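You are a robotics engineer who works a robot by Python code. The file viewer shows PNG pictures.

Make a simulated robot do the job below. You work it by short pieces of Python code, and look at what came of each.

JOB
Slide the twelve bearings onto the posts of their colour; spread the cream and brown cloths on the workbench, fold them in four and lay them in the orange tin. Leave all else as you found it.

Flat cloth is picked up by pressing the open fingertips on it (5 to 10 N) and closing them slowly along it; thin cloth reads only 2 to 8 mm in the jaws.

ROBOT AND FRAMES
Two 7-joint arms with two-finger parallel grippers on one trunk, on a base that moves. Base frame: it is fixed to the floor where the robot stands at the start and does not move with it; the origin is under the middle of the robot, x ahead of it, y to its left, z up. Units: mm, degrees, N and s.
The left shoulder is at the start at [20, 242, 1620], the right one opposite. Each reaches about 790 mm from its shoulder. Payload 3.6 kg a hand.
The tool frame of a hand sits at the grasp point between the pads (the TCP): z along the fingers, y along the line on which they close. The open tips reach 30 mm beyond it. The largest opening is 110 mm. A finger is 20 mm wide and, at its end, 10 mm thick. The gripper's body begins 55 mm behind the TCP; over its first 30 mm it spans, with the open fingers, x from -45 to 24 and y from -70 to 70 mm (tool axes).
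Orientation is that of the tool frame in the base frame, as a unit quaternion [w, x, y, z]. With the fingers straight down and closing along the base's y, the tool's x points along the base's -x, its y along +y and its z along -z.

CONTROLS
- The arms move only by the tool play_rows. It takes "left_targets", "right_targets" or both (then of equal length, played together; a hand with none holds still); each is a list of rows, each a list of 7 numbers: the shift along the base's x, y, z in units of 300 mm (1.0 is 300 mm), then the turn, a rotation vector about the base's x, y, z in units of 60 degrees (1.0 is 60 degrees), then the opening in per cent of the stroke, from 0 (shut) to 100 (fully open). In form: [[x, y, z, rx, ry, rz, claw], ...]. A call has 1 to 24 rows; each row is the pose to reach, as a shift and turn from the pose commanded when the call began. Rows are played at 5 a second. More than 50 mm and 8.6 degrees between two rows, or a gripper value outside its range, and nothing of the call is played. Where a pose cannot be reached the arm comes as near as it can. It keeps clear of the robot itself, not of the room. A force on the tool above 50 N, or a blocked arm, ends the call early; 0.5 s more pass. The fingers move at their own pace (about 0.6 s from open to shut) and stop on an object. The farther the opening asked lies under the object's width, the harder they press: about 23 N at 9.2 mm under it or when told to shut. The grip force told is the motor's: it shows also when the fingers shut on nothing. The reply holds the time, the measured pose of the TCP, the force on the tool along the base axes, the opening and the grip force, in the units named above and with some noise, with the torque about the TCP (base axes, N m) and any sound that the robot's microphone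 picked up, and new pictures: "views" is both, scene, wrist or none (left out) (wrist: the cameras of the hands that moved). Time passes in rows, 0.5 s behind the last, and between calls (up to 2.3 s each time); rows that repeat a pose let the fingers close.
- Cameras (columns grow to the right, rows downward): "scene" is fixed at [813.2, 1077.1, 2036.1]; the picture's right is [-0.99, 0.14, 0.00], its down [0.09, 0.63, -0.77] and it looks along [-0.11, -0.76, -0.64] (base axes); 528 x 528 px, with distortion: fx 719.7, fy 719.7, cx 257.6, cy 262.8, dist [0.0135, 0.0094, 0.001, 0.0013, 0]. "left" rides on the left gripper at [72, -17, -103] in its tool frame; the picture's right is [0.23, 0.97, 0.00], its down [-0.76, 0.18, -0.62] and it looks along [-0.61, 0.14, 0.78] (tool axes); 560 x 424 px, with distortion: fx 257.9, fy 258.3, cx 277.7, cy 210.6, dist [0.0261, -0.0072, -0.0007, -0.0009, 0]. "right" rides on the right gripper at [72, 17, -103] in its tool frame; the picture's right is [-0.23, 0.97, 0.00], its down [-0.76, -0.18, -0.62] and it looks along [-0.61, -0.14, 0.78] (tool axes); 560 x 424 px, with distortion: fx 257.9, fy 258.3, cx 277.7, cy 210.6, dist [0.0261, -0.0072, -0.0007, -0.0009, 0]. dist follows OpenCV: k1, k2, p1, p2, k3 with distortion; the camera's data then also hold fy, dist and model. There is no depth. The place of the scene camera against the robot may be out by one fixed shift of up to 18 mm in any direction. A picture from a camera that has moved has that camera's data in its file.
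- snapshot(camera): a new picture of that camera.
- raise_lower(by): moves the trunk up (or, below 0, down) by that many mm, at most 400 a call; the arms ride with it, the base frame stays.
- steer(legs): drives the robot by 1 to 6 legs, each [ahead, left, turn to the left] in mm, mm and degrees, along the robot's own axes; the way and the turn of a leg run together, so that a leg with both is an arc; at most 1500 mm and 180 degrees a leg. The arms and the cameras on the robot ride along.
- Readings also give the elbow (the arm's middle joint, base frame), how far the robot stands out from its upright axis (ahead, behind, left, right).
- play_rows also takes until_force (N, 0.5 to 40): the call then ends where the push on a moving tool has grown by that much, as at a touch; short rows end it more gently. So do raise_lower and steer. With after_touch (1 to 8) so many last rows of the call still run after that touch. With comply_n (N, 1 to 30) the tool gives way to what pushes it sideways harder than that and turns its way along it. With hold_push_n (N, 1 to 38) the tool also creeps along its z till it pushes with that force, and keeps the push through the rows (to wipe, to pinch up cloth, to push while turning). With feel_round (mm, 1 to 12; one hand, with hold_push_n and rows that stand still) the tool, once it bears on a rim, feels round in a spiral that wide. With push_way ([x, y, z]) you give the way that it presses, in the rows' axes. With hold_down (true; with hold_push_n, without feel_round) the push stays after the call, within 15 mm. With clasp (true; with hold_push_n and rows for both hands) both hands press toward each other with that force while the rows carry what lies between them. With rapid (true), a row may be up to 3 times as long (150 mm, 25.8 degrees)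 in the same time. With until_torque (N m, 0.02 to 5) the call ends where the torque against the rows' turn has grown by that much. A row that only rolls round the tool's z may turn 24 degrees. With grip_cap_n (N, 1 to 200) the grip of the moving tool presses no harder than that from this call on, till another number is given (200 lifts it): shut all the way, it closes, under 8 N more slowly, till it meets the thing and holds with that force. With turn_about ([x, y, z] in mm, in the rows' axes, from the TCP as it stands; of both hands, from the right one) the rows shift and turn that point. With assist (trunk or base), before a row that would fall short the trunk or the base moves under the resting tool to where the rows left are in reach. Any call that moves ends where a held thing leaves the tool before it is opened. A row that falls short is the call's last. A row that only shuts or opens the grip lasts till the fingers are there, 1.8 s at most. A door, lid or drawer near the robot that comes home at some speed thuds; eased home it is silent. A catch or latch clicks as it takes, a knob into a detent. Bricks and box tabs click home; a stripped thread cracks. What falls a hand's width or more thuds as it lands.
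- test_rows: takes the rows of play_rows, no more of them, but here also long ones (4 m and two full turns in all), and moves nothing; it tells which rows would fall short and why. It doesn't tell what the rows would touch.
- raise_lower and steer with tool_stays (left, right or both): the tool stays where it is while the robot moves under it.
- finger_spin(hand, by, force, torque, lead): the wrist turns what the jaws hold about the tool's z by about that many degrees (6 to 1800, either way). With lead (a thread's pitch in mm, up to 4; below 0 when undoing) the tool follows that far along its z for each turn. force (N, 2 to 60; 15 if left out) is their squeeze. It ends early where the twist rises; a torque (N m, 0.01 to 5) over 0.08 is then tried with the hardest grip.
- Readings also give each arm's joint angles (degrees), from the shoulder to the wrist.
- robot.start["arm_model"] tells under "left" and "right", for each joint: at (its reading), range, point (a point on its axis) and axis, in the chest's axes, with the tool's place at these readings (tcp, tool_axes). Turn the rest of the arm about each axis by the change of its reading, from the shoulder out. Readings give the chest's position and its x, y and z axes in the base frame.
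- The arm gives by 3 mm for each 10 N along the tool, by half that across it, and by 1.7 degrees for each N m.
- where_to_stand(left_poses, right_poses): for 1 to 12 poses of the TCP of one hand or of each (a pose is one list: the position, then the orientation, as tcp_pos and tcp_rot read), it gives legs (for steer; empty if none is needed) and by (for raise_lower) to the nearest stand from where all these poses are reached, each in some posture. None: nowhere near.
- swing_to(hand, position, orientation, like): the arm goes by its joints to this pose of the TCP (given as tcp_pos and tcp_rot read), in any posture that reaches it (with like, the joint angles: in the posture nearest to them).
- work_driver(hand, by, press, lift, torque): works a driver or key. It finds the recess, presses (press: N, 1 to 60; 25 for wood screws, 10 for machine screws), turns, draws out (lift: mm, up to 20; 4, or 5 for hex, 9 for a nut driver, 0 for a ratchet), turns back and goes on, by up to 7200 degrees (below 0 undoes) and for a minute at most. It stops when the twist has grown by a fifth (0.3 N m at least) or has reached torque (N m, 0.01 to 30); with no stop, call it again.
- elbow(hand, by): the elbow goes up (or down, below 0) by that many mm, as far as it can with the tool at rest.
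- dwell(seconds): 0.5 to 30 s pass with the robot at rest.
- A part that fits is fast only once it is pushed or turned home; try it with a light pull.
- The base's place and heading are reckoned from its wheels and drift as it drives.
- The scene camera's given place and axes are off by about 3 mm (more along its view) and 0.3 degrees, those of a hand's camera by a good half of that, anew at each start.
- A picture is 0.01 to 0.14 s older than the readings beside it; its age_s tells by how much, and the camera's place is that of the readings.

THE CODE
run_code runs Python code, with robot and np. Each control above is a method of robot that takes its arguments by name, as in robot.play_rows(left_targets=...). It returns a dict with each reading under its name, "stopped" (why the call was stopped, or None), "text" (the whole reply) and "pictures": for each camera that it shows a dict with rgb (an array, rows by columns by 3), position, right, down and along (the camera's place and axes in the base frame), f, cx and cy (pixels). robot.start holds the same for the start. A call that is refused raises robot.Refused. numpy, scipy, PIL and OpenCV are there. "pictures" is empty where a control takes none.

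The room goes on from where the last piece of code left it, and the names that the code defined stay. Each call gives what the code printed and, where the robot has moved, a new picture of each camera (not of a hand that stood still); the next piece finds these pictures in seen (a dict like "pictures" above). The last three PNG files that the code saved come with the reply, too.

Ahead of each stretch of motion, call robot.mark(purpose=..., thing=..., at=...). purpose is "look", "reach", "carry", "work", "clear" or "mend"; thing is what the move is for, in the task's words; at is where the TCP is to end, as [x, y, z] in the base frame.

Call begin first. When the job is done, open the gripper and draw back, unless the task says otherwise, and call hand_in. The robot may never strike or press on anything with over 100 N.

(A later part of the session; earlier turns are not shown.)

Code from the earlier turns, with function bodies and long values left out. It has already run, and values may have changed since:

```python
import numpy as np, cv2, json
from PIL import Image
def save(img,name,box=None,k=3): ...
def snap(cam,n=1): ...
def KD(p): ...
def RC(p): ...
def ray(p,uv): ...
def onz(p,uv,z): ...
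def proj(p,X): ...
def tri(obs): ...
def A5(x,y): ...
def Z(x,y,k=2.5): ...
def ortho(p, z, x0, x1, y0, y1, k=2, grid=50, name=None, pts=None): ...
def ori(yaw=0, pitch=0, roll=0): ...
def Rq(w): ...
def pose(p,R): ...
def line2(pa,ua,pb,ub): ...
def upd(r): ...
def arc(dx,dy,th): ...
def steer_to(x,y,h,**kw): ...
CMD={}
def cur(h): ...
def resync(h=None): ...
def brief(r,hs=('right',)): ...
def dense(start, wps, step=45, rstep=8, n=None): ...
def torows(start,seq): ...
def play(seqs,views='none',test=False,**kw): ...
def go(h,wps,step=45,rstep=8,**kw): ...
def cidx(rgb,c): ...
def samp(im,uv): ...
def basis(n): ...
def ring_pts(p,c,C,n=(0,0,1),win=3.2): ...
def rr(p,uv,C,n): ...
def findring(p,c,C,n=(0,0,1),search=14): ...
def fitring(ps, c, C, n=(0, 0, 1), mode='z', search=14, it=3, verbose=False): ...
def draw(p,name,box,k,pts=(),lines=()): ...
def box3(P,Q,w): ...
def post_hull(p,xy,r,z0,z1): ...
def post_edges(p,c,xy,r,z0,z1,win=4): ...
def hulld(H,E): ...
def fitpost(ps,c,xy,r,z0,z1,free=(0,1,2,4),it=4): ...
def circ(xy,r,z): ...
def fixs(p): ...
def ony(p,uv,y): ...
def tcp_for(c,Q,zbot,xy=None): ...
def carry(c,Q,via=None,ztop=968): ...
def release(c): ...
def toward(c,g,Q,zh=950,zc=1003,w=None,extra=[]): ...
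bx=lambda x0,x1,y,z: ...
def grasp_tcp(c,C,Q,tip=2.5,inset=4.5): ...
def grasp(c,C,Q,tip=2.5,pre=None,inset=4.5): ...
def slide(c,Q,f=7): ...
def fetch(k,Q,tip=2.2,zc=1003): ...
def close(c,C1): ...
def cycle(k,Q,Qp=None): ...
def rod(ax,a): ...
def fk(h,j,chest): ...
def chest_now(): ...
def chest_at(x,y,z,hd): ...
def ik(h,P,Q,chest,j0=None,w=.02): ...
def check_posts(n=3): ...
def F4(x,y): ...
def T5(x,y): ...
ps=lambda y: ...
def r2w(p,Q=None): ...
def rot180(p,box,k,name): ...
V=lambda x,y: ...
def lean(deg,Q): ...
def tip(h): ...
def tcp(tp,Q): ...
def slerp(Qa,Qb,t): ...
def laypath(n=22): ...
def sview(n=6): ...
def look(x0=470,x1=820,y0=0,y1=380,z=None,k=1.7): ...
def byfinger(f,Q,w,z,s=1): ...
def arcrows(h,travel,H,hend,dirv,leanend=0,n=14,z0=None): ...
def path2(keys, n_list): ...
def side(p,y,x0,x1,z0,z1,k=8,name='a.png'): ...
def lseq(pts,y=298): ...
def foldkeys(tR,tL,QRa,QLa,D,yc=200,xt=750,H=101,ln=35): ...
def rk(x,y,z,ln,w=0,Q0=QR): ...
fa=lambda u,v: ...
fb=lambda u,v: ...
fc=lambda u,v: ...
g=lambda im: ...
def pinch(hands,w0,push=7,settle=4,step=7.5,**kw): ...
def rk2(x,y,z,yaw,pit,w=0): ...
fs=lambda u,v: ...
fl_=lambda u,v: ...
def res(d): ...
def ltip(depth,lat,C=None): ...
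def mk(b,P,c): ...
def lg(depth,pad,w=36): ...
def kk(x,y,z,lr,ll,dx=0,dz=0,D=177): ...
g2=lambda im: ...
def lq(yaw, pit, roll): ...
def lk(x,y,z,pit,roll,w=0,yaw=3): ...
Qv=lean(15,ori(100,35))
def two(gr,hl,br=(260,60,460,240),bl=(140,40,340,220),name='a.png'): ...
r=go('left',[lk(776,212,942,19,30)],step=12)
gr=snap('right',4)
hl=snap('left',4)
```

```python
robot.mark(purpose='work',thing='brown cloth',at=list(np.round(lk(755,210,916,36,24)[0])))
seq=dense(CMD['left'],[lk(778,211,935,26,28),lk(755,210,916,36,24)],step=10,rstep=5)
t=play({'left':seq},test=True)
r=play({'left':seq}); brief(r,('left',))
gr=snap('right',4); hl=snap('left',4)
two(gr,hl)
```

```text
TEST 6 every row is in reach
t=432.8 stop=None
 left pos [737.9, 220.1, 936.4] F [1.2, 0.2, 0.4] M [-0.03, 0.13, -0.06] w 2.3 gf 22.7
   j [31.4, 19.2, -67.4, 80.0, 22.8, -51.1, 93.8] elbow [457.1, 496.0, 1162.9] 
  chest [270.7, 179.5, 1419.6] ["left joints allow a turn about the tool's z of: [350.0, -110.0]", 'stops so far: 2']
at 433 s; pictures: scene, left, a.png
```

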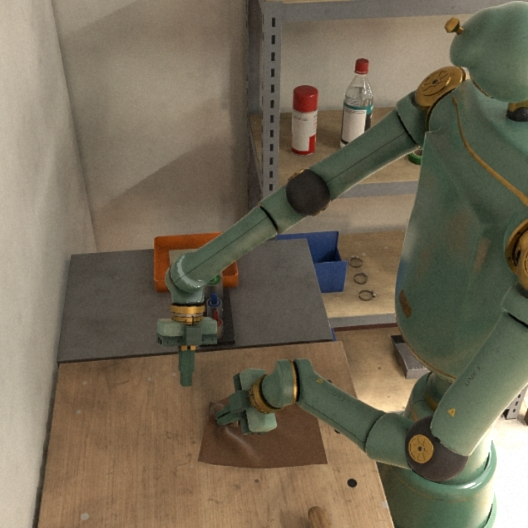

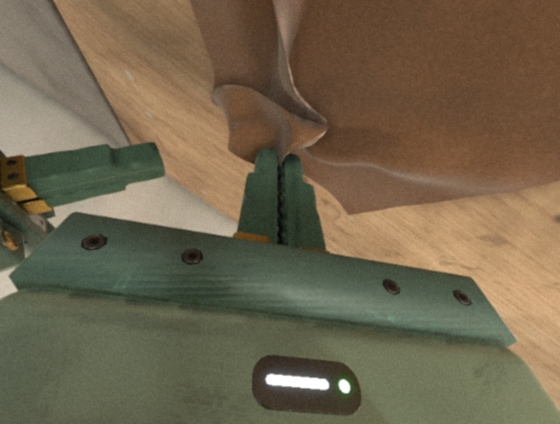

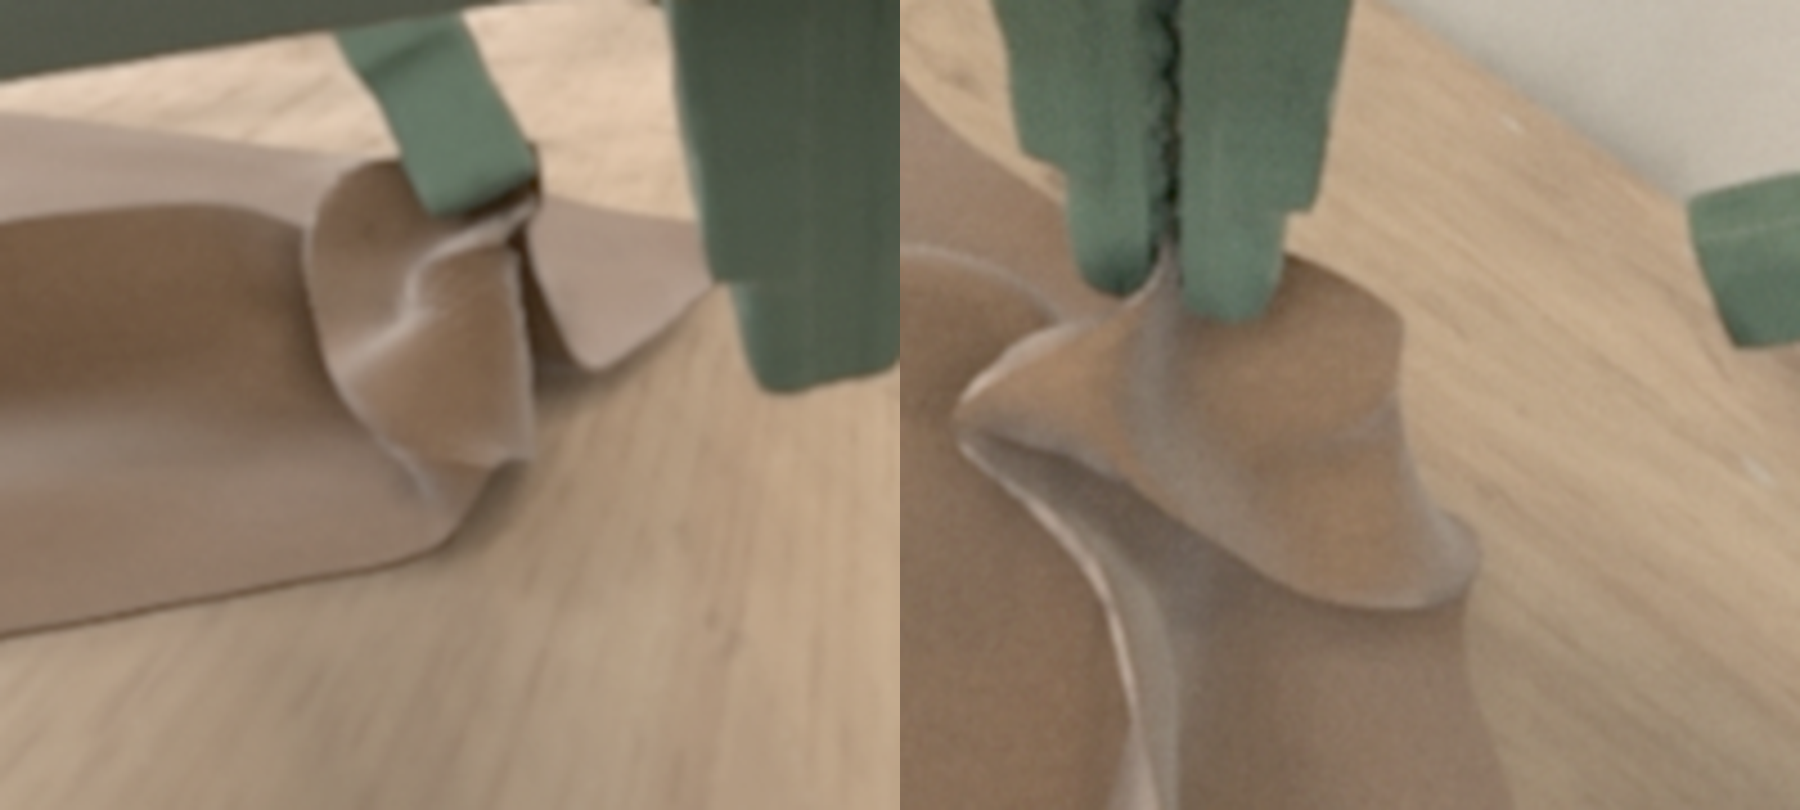

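```python
s=sview(14)
Image.fromarray(g2(s['rgb'])).crop((190,380,260,450)).resize((980,980),Image.LANCZOS).save('b.png')
for P in [(755,210,916),(765,165,884),(765,200,884),(780,200,884)]: print(P,(proj(s,P)-[190,380]+.5)*14)
# hinge ends by triangulation
def R_(u,v): return np.array([460-u/4.5-.5,240-v/4.5-.5])
def L_(u,v): return np.array([340-(u-900)/4.5-.5,220-v/4.5-.5])
print(tri([(gr,R_(520,255)),(hl,L_(1402,318))]))
print(tri([(gr,R_(525,460)),(hl,L_(1472,535))]))
print(onz(gr,R_(445,545),884),onz(gr,R_(595,370),884))
```

```text
(755, 210, 916) [408.84 526.58]
(765, 165, 884) [315.5  424.75]
(765, 200, 884) [338.77 621.69]
(780, 200, 884) [232.35 634.01]
(array([767.16, 178.59, 916.06]), [array([-0.5,  0.7]), array([ 0.1, -1.1])])
(array([774.29, 150.78, 892.34]), [array([ 1.5, -1.5]), array([0.2, 2.3])])
[765.97 141.46 884.  ] [778.89 197.28 884.  ]
at 433 s; pictures: b.png
```

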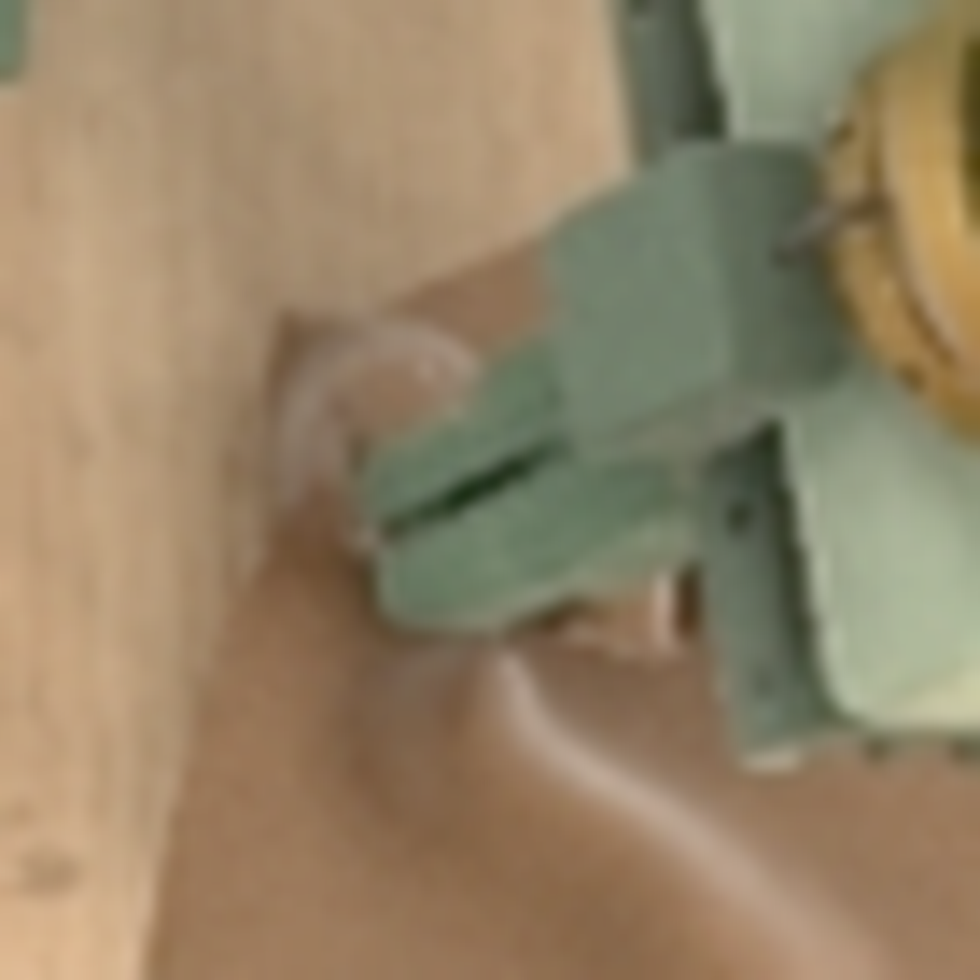

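```python
robot.mark(purpose='work',thing='brown cloth',at=list(np.round(lk(752,200,982,22,28)[0])))
seq=dense(CMD['left'],[lk(760,206,945,26,26),lk(752,200,982,22,28)],step=20,rstep=6)
r=play({'left':seq}); brief(r,('left',))
gr=snap('right',4); hl=snap('left',4)
two(gr,hl,br=(260,70,460,250),bl=(170,0,370,180))
s=sview(6)
Image.fromarray(g2(s['rgb'])).crop((170,340,340,480)).resize((1020,840),Image.LANCZOS).save('b.png')
```

```text
t=434.1 stop=None
 left pos [740.6, 214.1, 1004.6] F [0.8, -0.1, 0.4] M [0.03, 0.1, -0.03] w 2.3 gf 23.2
   j [42.0, 24.0, -68.0, 87.7, 57.1, -62.0, 84.2] elbow [496.8, 521.1, 1202.8] 
  chest [271.2, 179.6, 1419.6] ["left joints allow a turn about the tool's z of: [330.0, -120.0]", 'stops so far: 2']
at 435 s; pictures: scene, left, a.png, b.png
```

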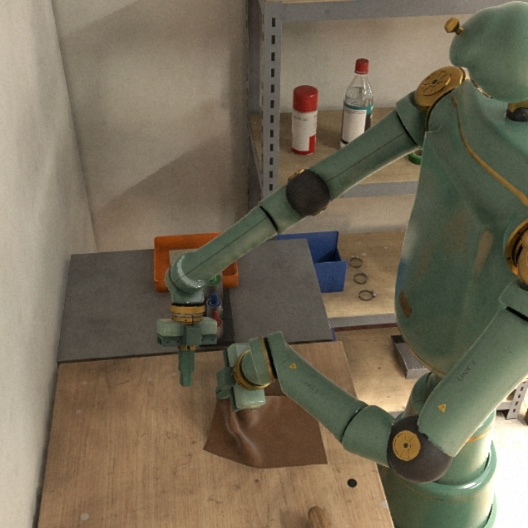

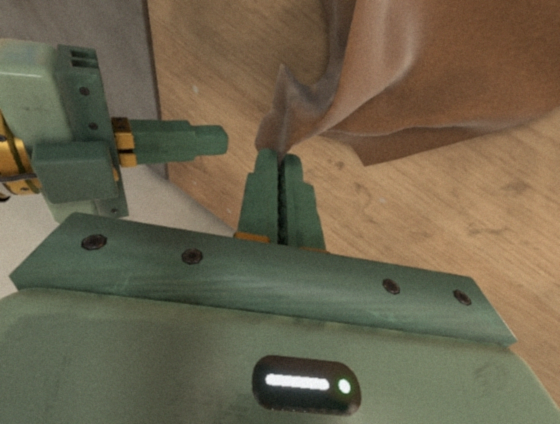

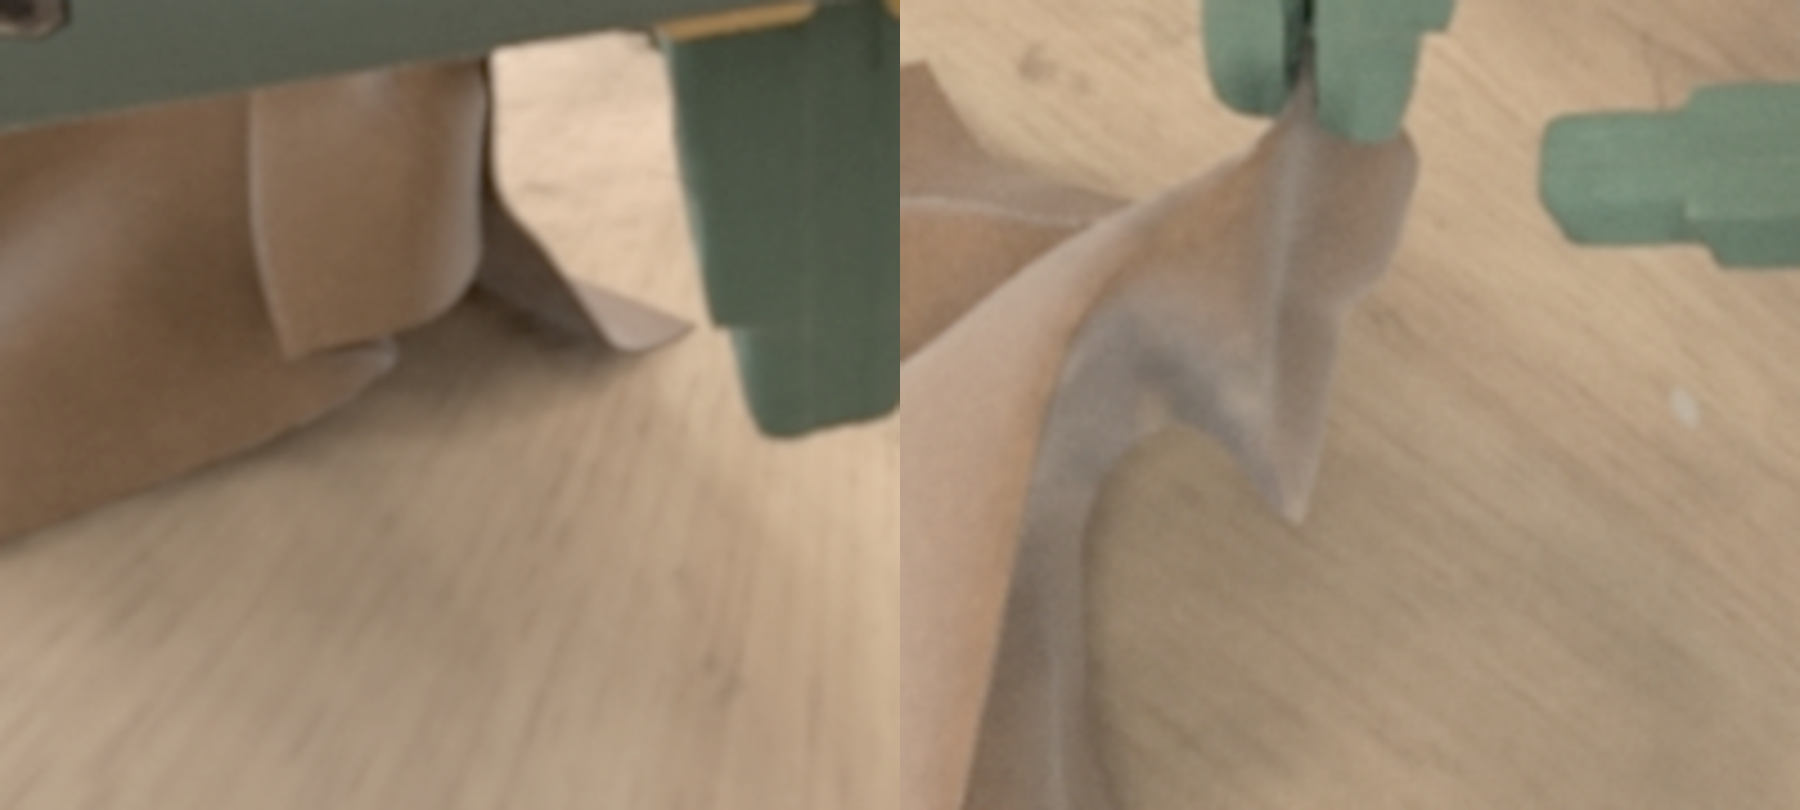

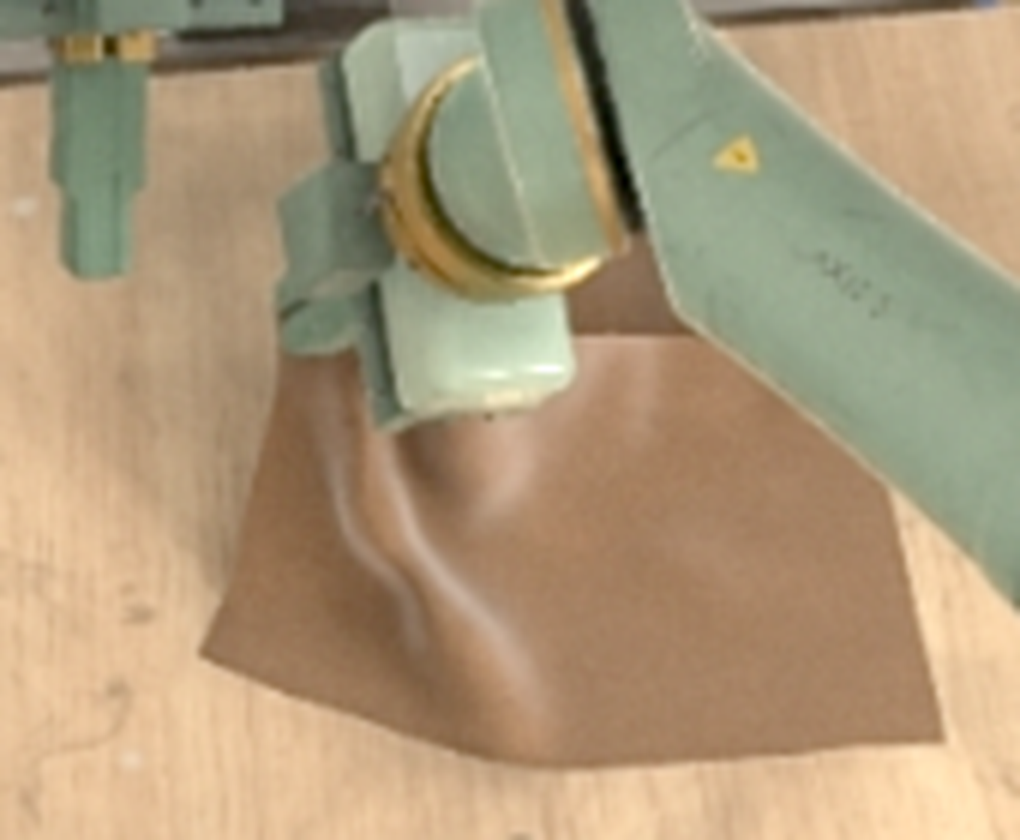

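```python
def R_(u,v): return np.array([460-u/4.5-.5,250-v/4.5-.5])
def L_(u,v): return np.array([370-(u-900)/4.5-.5,180-v/4.5-.5])
print('ridge',tri([(gr,R_(293,358)),(hl,L_(1300,522))]))
print('valley',tri([(gr,R_(395,345)),(hl,L_(1160,430))]))
for a in [(475,280),(450,310),(420,325)]:
  for b in [(1385,270),(1340,310)]: print(a,b,tri([(gr,R_(*a)),(hl,L_(*b))]))
print('tip',tip('left'))
print('FL',onz(gr,R_(695,328),884))
gr=snap('right',10)
Image.fromarray(g2(gr['rgb'])).crop((320,140,420,250)).resize((1000,1100),Image.LANCZOS).rotate(180).save('a.png')
hl=snap('left',10)
Image.fromarray(g2(hl['rgb'])).crop((240,50,340,170)).resize((900,1080),Image.LANCZOS).rotate(180).save('b.png')
```

```text
ridge (array([738.69, 156.66, 912.2 ]), [array([-1.8,  0.7]), array([-0.1, -2.1])])
valley (array([745.3 , 180.71, 903.07]), [array([-0.1,  0. ]), array([ 0. , -0.1])])
(475, 280) (1385, 270) (array([768.3 , 161.04, 929.91]), [array([-7. ,  4.4]), array([ 0.8, -7.9])])
(475, 280) (1340, 310) (array([764.2 , 165.59, 925.3 ]), [array([-2.5,  1.5]), array([ 0.3, -2.9])])
(450, 310) (1385, 270) (array([767.57, 159.11, 927.28]), [array([-10.6,   6.7]), array([  0.8, -11.7])])
(450, 310) (1340, 310) (array([763.42, 163.7 , 922.43]), [array([-6.1,  3.6]), array([ 0.5, -6.9])])
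(420, 325) (1385, 270) (array([765.58, 157.96, 926.51]), [array([-13.9,   8.7]), array([  0.7, -15.2])])
(420, 325) (1340, 310) (array([761.38, 162.55, 921.56]), [array([-9.4,  5.5]), array([  0.6, -10.6])])
tip [752. 200. 982.]
FL [794.97 241.64 884.  ]
at 435 s; pictures: a.png, b.png
```

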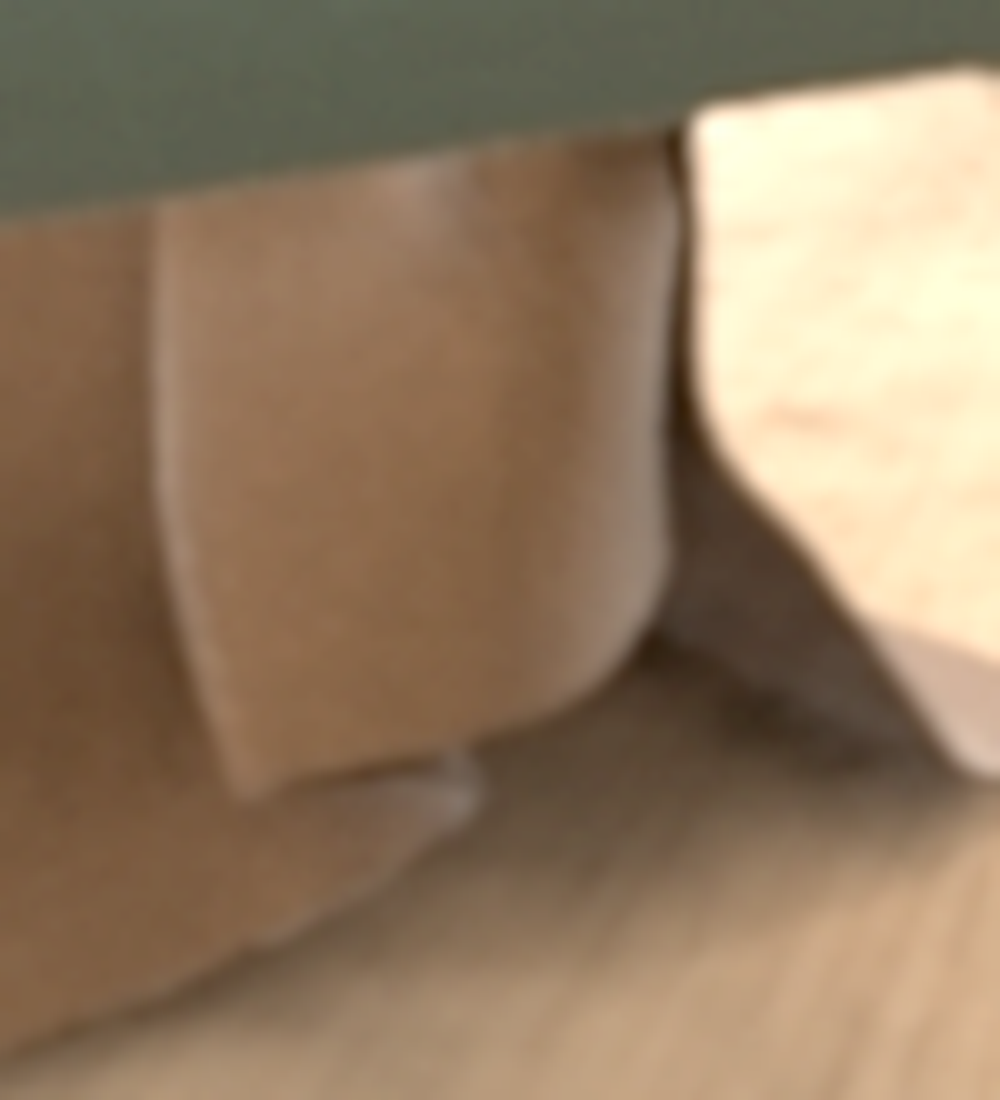

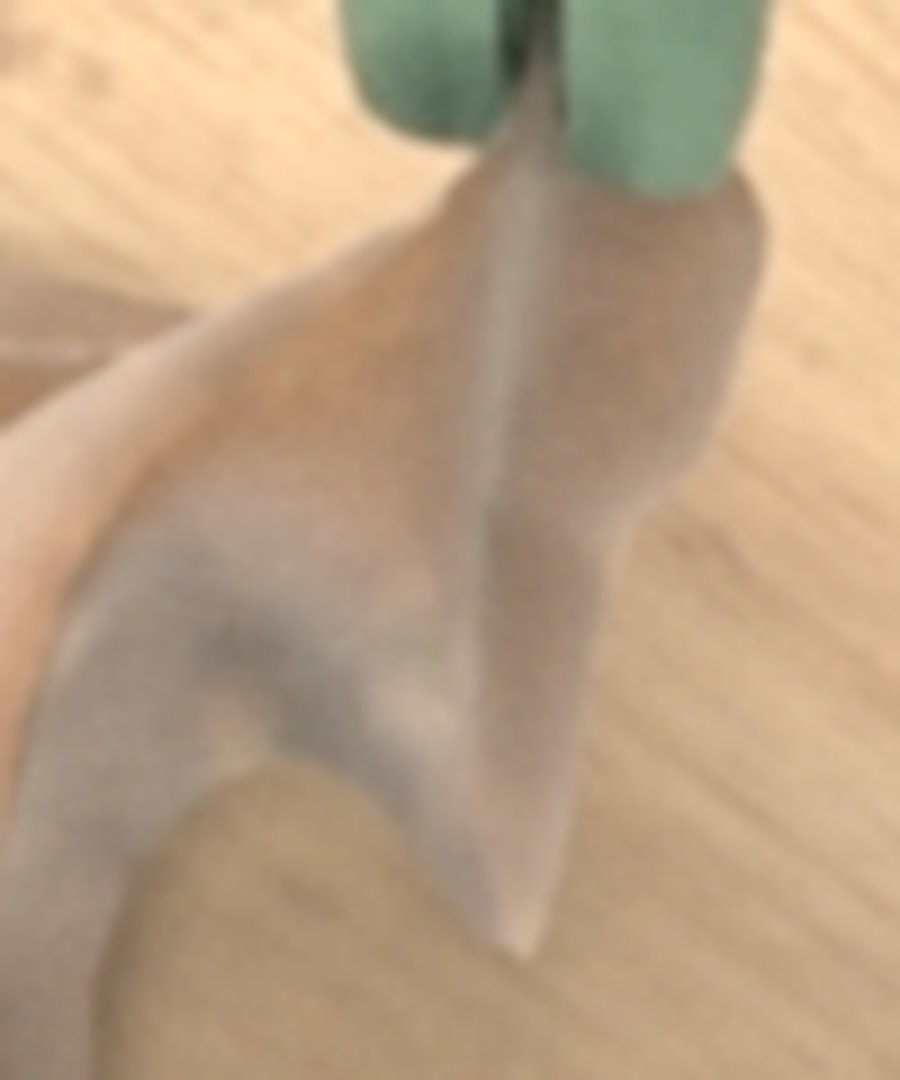

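```python
kL=lk(796,155,965,27,-4,yaw=14)
robot.mark(purpose='work',thing='brown cloth',at=list(np.round(kL[0])))
sl=dense(CMD['left'],[lk(770,185,980,24,14,yaw=8),kL],step=18,rstep=6)
sr=dense(CMD['right'],[((818,40,985),Qv,0)],step=22)
t=play({'left':sl,'right':sr},test=True)
if 'every row' in t['text']:
    r=play({'left':sl,'right':sr}); brief(r,('left','right'))
    gr=snap('right',4); hl=snap('left',4)
    two(gr,hl,br=(240,70,440,250),bl=(170,0,370,180))
    s=sview(6)
    Image.fromarray(g2(s['rgb'])).crop((170,340,340,480)).resize((1020,840),Image.LANCZOS).save('b.png')
```

```text
TEST 7 every row is in reach
t=437.2 stop=None
 left pos [782.9, 151.3, 989.1] F [0.4, 0.0, 0.4] M [-0.04, 0.07, 0.01] w 2.3 gf 23.6
   j [51.5, -9.0, -75.1, 48.9, 45.0, -89.5, 103.2] elbow [531.0, 342.0, 1232.1]
 right pos [819.3, 39.3, 983.9] F [-1.1, 1.7, -1.4] M [-0.06, -0.15, -0.16] w 0.0 gf 14.8
   j [51.6, 17.1, -57.3, 42.1, 105.5, -70.2, -80.6] elbow [533.0, -132.9, 1238.0] 
  chest [271.1, 179.6, 1419.6] ["left joints allow a turn about the tool's z of: [280.0, -80.0]", "right joints allow a turn about the tool's z of: [260.0, -90.0]", 'stops so far: 2']
at 437 s; pictures: scene, right, left, a.png, b.png
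```

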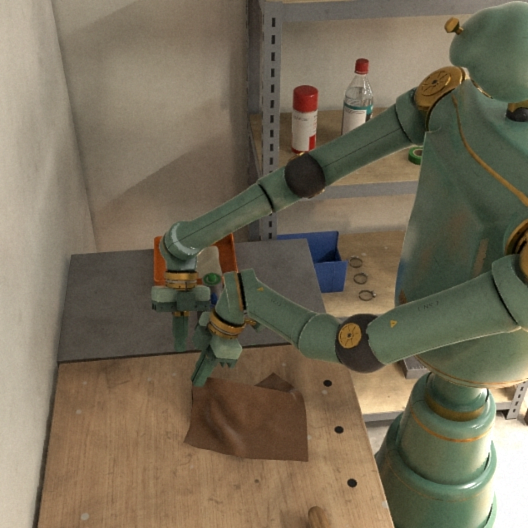

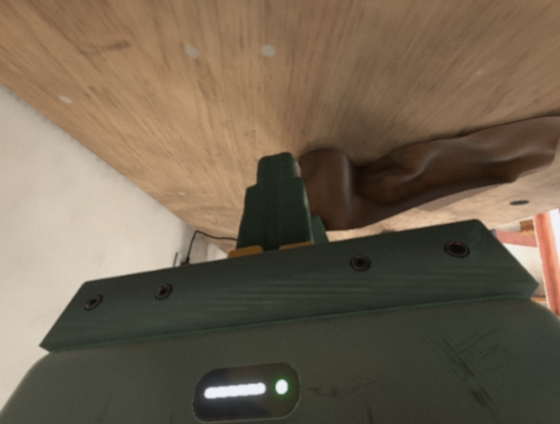

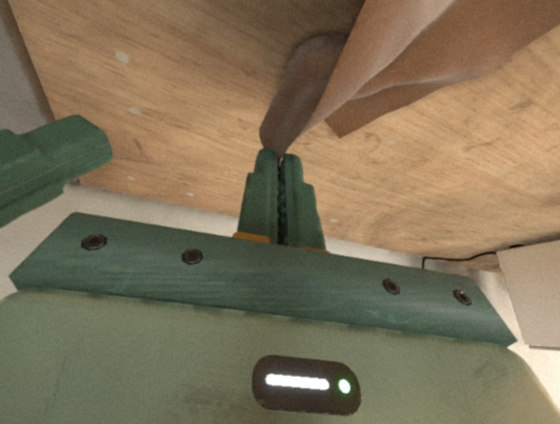

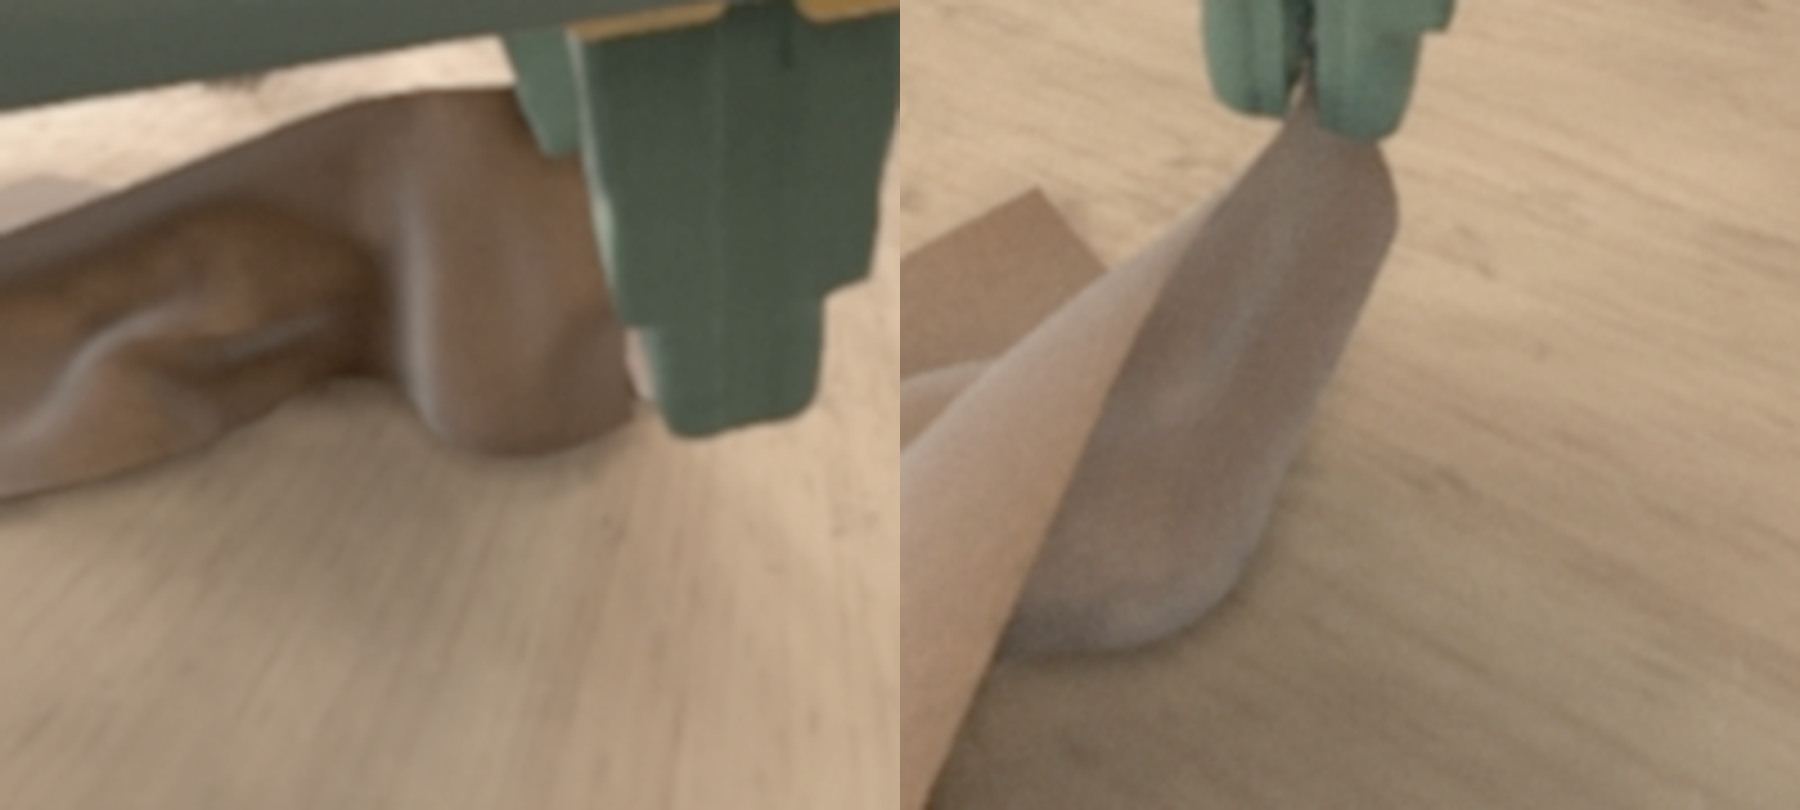

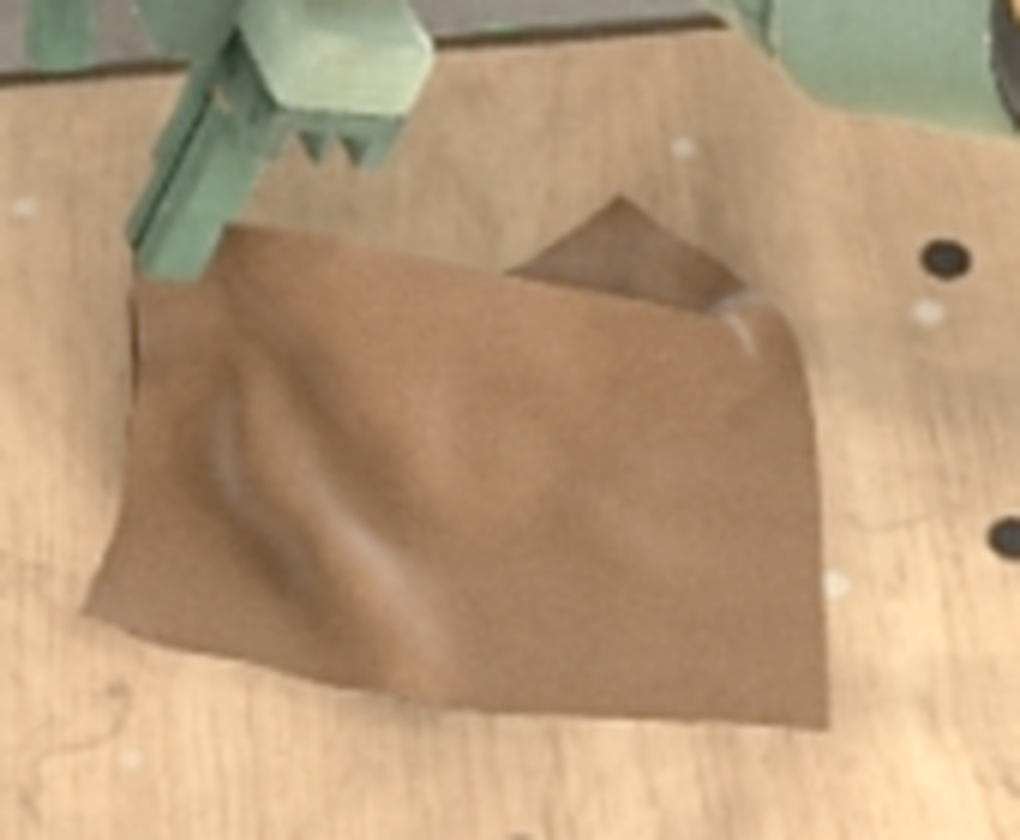

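```python
def R_(u,v): return np.array([440-u/4.5-.5,250-v/4.5-.5])
def L_(u,v): return np.array([370-(u-900)/4.5-.5,180-v/4.5-.5])
o=np.array(gr['position']); tp=tip('left'); print(o,tp,cur('left')[0]+cur('left')[1].apply([0,0,30]))
for uv in [(632,415),(510,455),(440,440),(360,380)]:
    d=ray(gr,R_(*uv))
    for y in (125,140,155,170):
        P=o+d*(y-o[1])/d[1]; pl=proj(hl,P); ps=(proj(s,P)-[170,340]+.5)*6
        print(uv,np.round(P),round(np.linalg.norm(P-tp)),'left crop',np.round([900+(370-.5-pl[0])*4.5,(180-.5-pl[1])*4.5]),'scene',np.round(ps))
for uv in [(82,610),(828,728),(622,197)]: print(onz(s,np.array(uv)/6+[170,340]-.5,883))
```

```text
[ 812.4  -80.3 1027.2] [796. 155. 965.] [796.02 156.52 962.63]
(632, 415) [810. 125. 912.] 62 left crop [1538.  357.] scene [106. 289.]
(632, 415) [810. 140. 904.] 64 left crop [1436.  363.] scene [111. 340.]
(632, 415) [810. 155. 896.] 71 left crop [1344.  368.] scene [116. 391.]
(632, 415) [810. 170. 887.] 80 left crop [1261.  373.] scene [121. 443.]
(510, 455) [787. 125. 901.] 72 left crop [1482.  547.] scene [177. 305.]
(510, 455) [785. 140. 891.] 76 left crop [1369.  558.] scene [187. 356.]
(510, 455) [784. 155. 882.] 84 left crop [1267.  568.] scene [197. 408.]
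(510, 455) [782. 170. 873.] 94 left crop [1173.  577.] scene [208. 461.]
(440, 440) [773. 125. 902.] 73 left crop [1448.  634.] scene [218. 297.]
(440, 440) [770. 140. 893.] 78 left crop [1325.  648.] scene [231. 348.]
(440, 440) [768. 155. 884.] 86 left crop [1212.  661.] scene [245. 399.]
(440, 440) [765. 170. 875.] 97 left crop [1109.  673.] scene [259. 451.]
(360, 380) [757. 125. 914.] 71 left crop [1407.  701.] scene [264. 270.]
(360, 380) [753. 140. 905.] 75 left crop [1263.  719.] scene [281. 319.]
(360, 380) [749. 155. 897.] 83 left crop [1132.  736.] scene [298. 368.]
(360, 380) [745. 170. 889.] 93 left crop [1011.  751.] scene [316. 418.]
[827.08 231.57 883.  ]
[598.66 308.88 883.  ]
[627.76  83.53 883.  ]
at 437 s; pictures: none, as the robot has not moved
```

```python
ks=[lk(791,168,954,27,-4,yaw=16),lk(783,185,944,27,-3,yaw=19),lk(774,202,928,27,0,yaw=22),lk(767,215,908,27,4,yaw=24)]
robot.mark(purpose='work',thing='brown cloth',at=list(np.round(ks[-1][0])))
sl=dense(CMD['left'],ks,step=10,rstep=6)
t=play({'left':sl},test=True)
if 'every row' in t['text']:
    r=play({'left':sl}); brief(r,('left',))
    gr=snap('right',4); hl=snap('left',4)
    two(gr,hl,br=(240,70,440,250),bl=(130,20,380,245))
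    s=sview(6)
    Image.fromarray(g2(s['rgb'])).crop((170,340,340,480)).resize((1020,840),Image.LANCZOS).save('b.png')
```

```text
TEST 11 every row is in reach
t=439.9 stop=None
 left pos [754.7, 211.7, 933.2] F [0.5, -0.5, 0.6] M [0.05, 0.06, 0.02] w 2.3 gf 22.6
   j [44.0, 3.3, -75.2, 60.6, 41.7, -83.8, 114.2] elbow [512.1, 408.2, 1195.1] 
  chest [271.1, 179.5, 1419.6] ["left joints allow a turn about the tool's z of: [300.0, -80.0]", 'stops so far: 2']
at 440 s; pictures: scene, left, a.png, b.png
```

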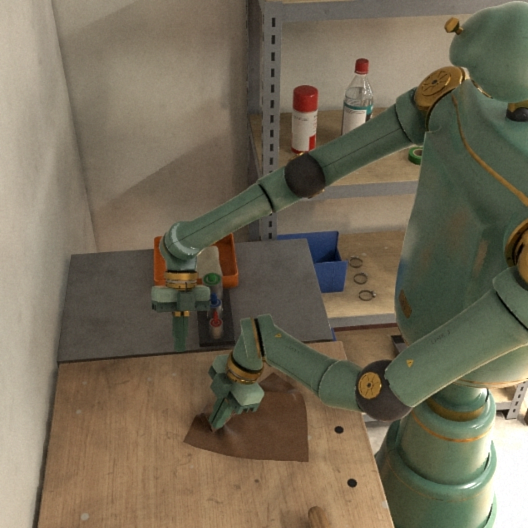

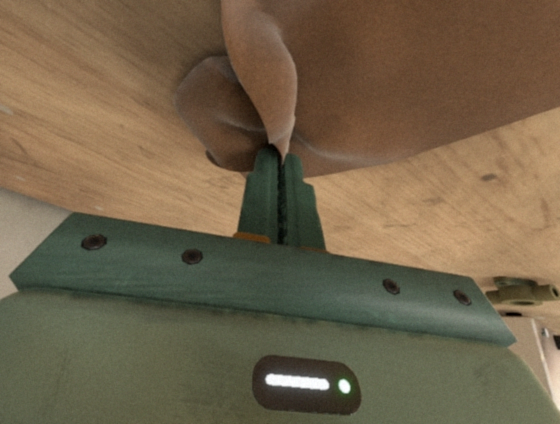

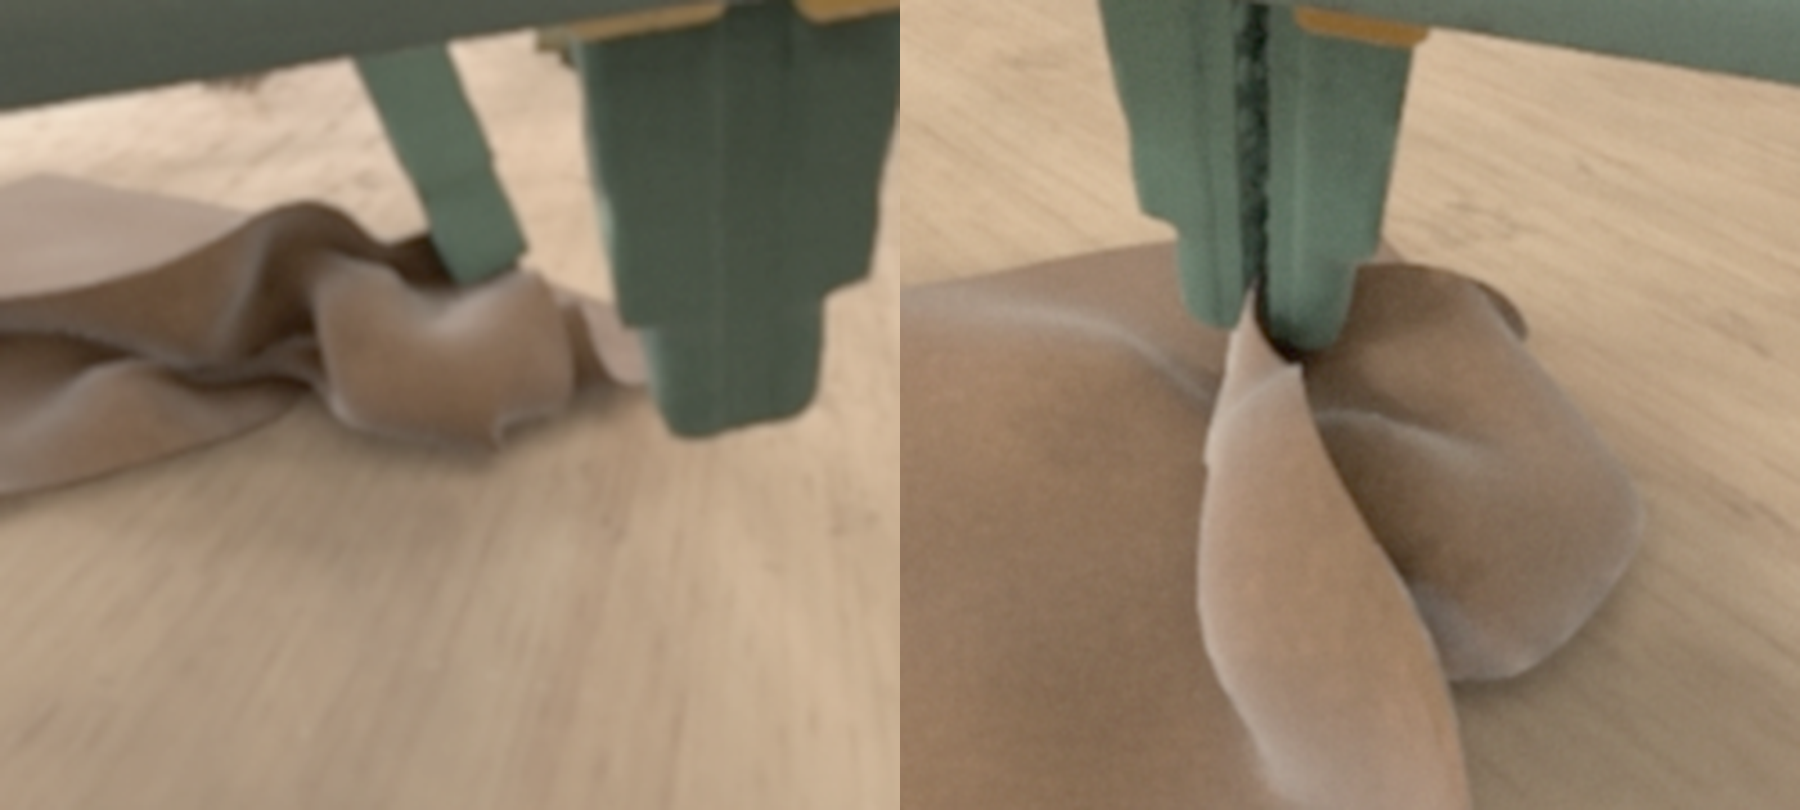

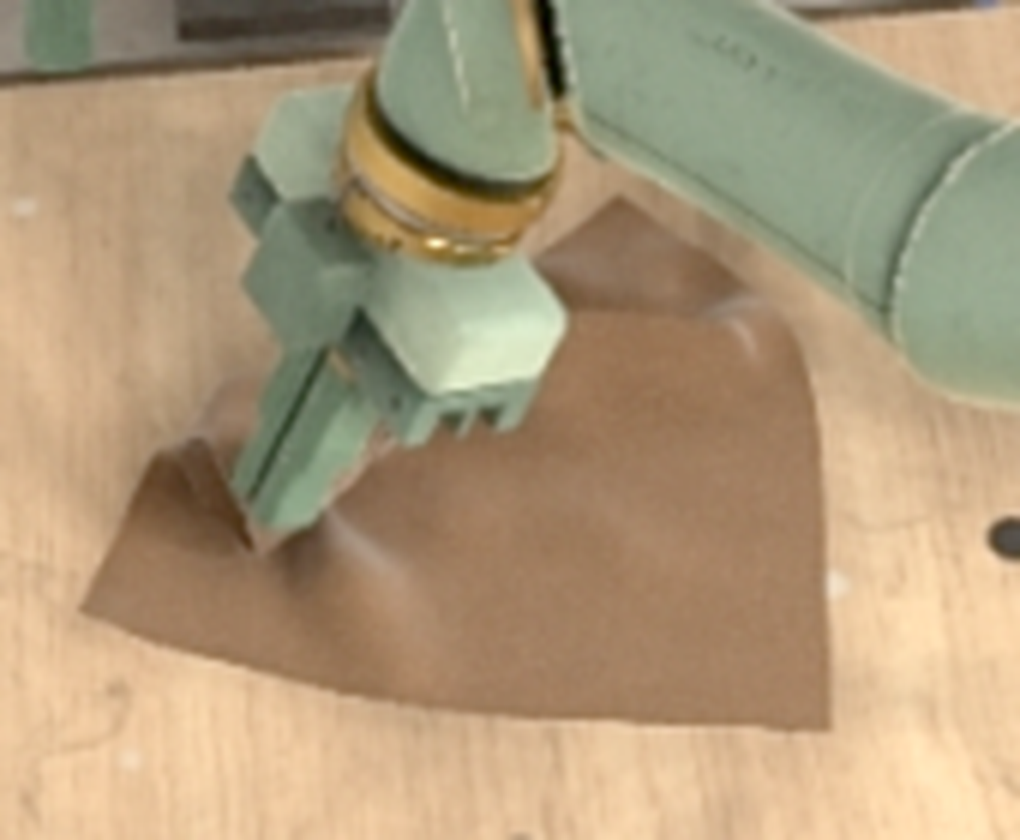

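```python
gr=snap('right',14)
im=gr['rgb'].astype(float); bl=cv2.GaussianBlur(im,(0,0),1.3); sh=np.clip(im+1.3*(im-bl),0,255).astype(np.uint8)
Image.fromarray(g2(sh)).crop((295,135,385,205)).resize((1350,1050),Image.LANCZOS).rotate(180).save('a.png')
for uv in [(500,450),(505,415),(560,405),(345,420),(300,390)]: print(uv,onz(gr,R_(*uv),884))
```

```text
(500, 450) [781.49 153.15 884.  ]
(505, 415) [779.92 168.77 884.  ]
(560, 405) [792.14 176.38 884.  ]
(345, 420) [744.97 158.94 884.  ]
(300, 390) [730.96 170.25 884.  ]
at 440 s; pictures: a.png
```

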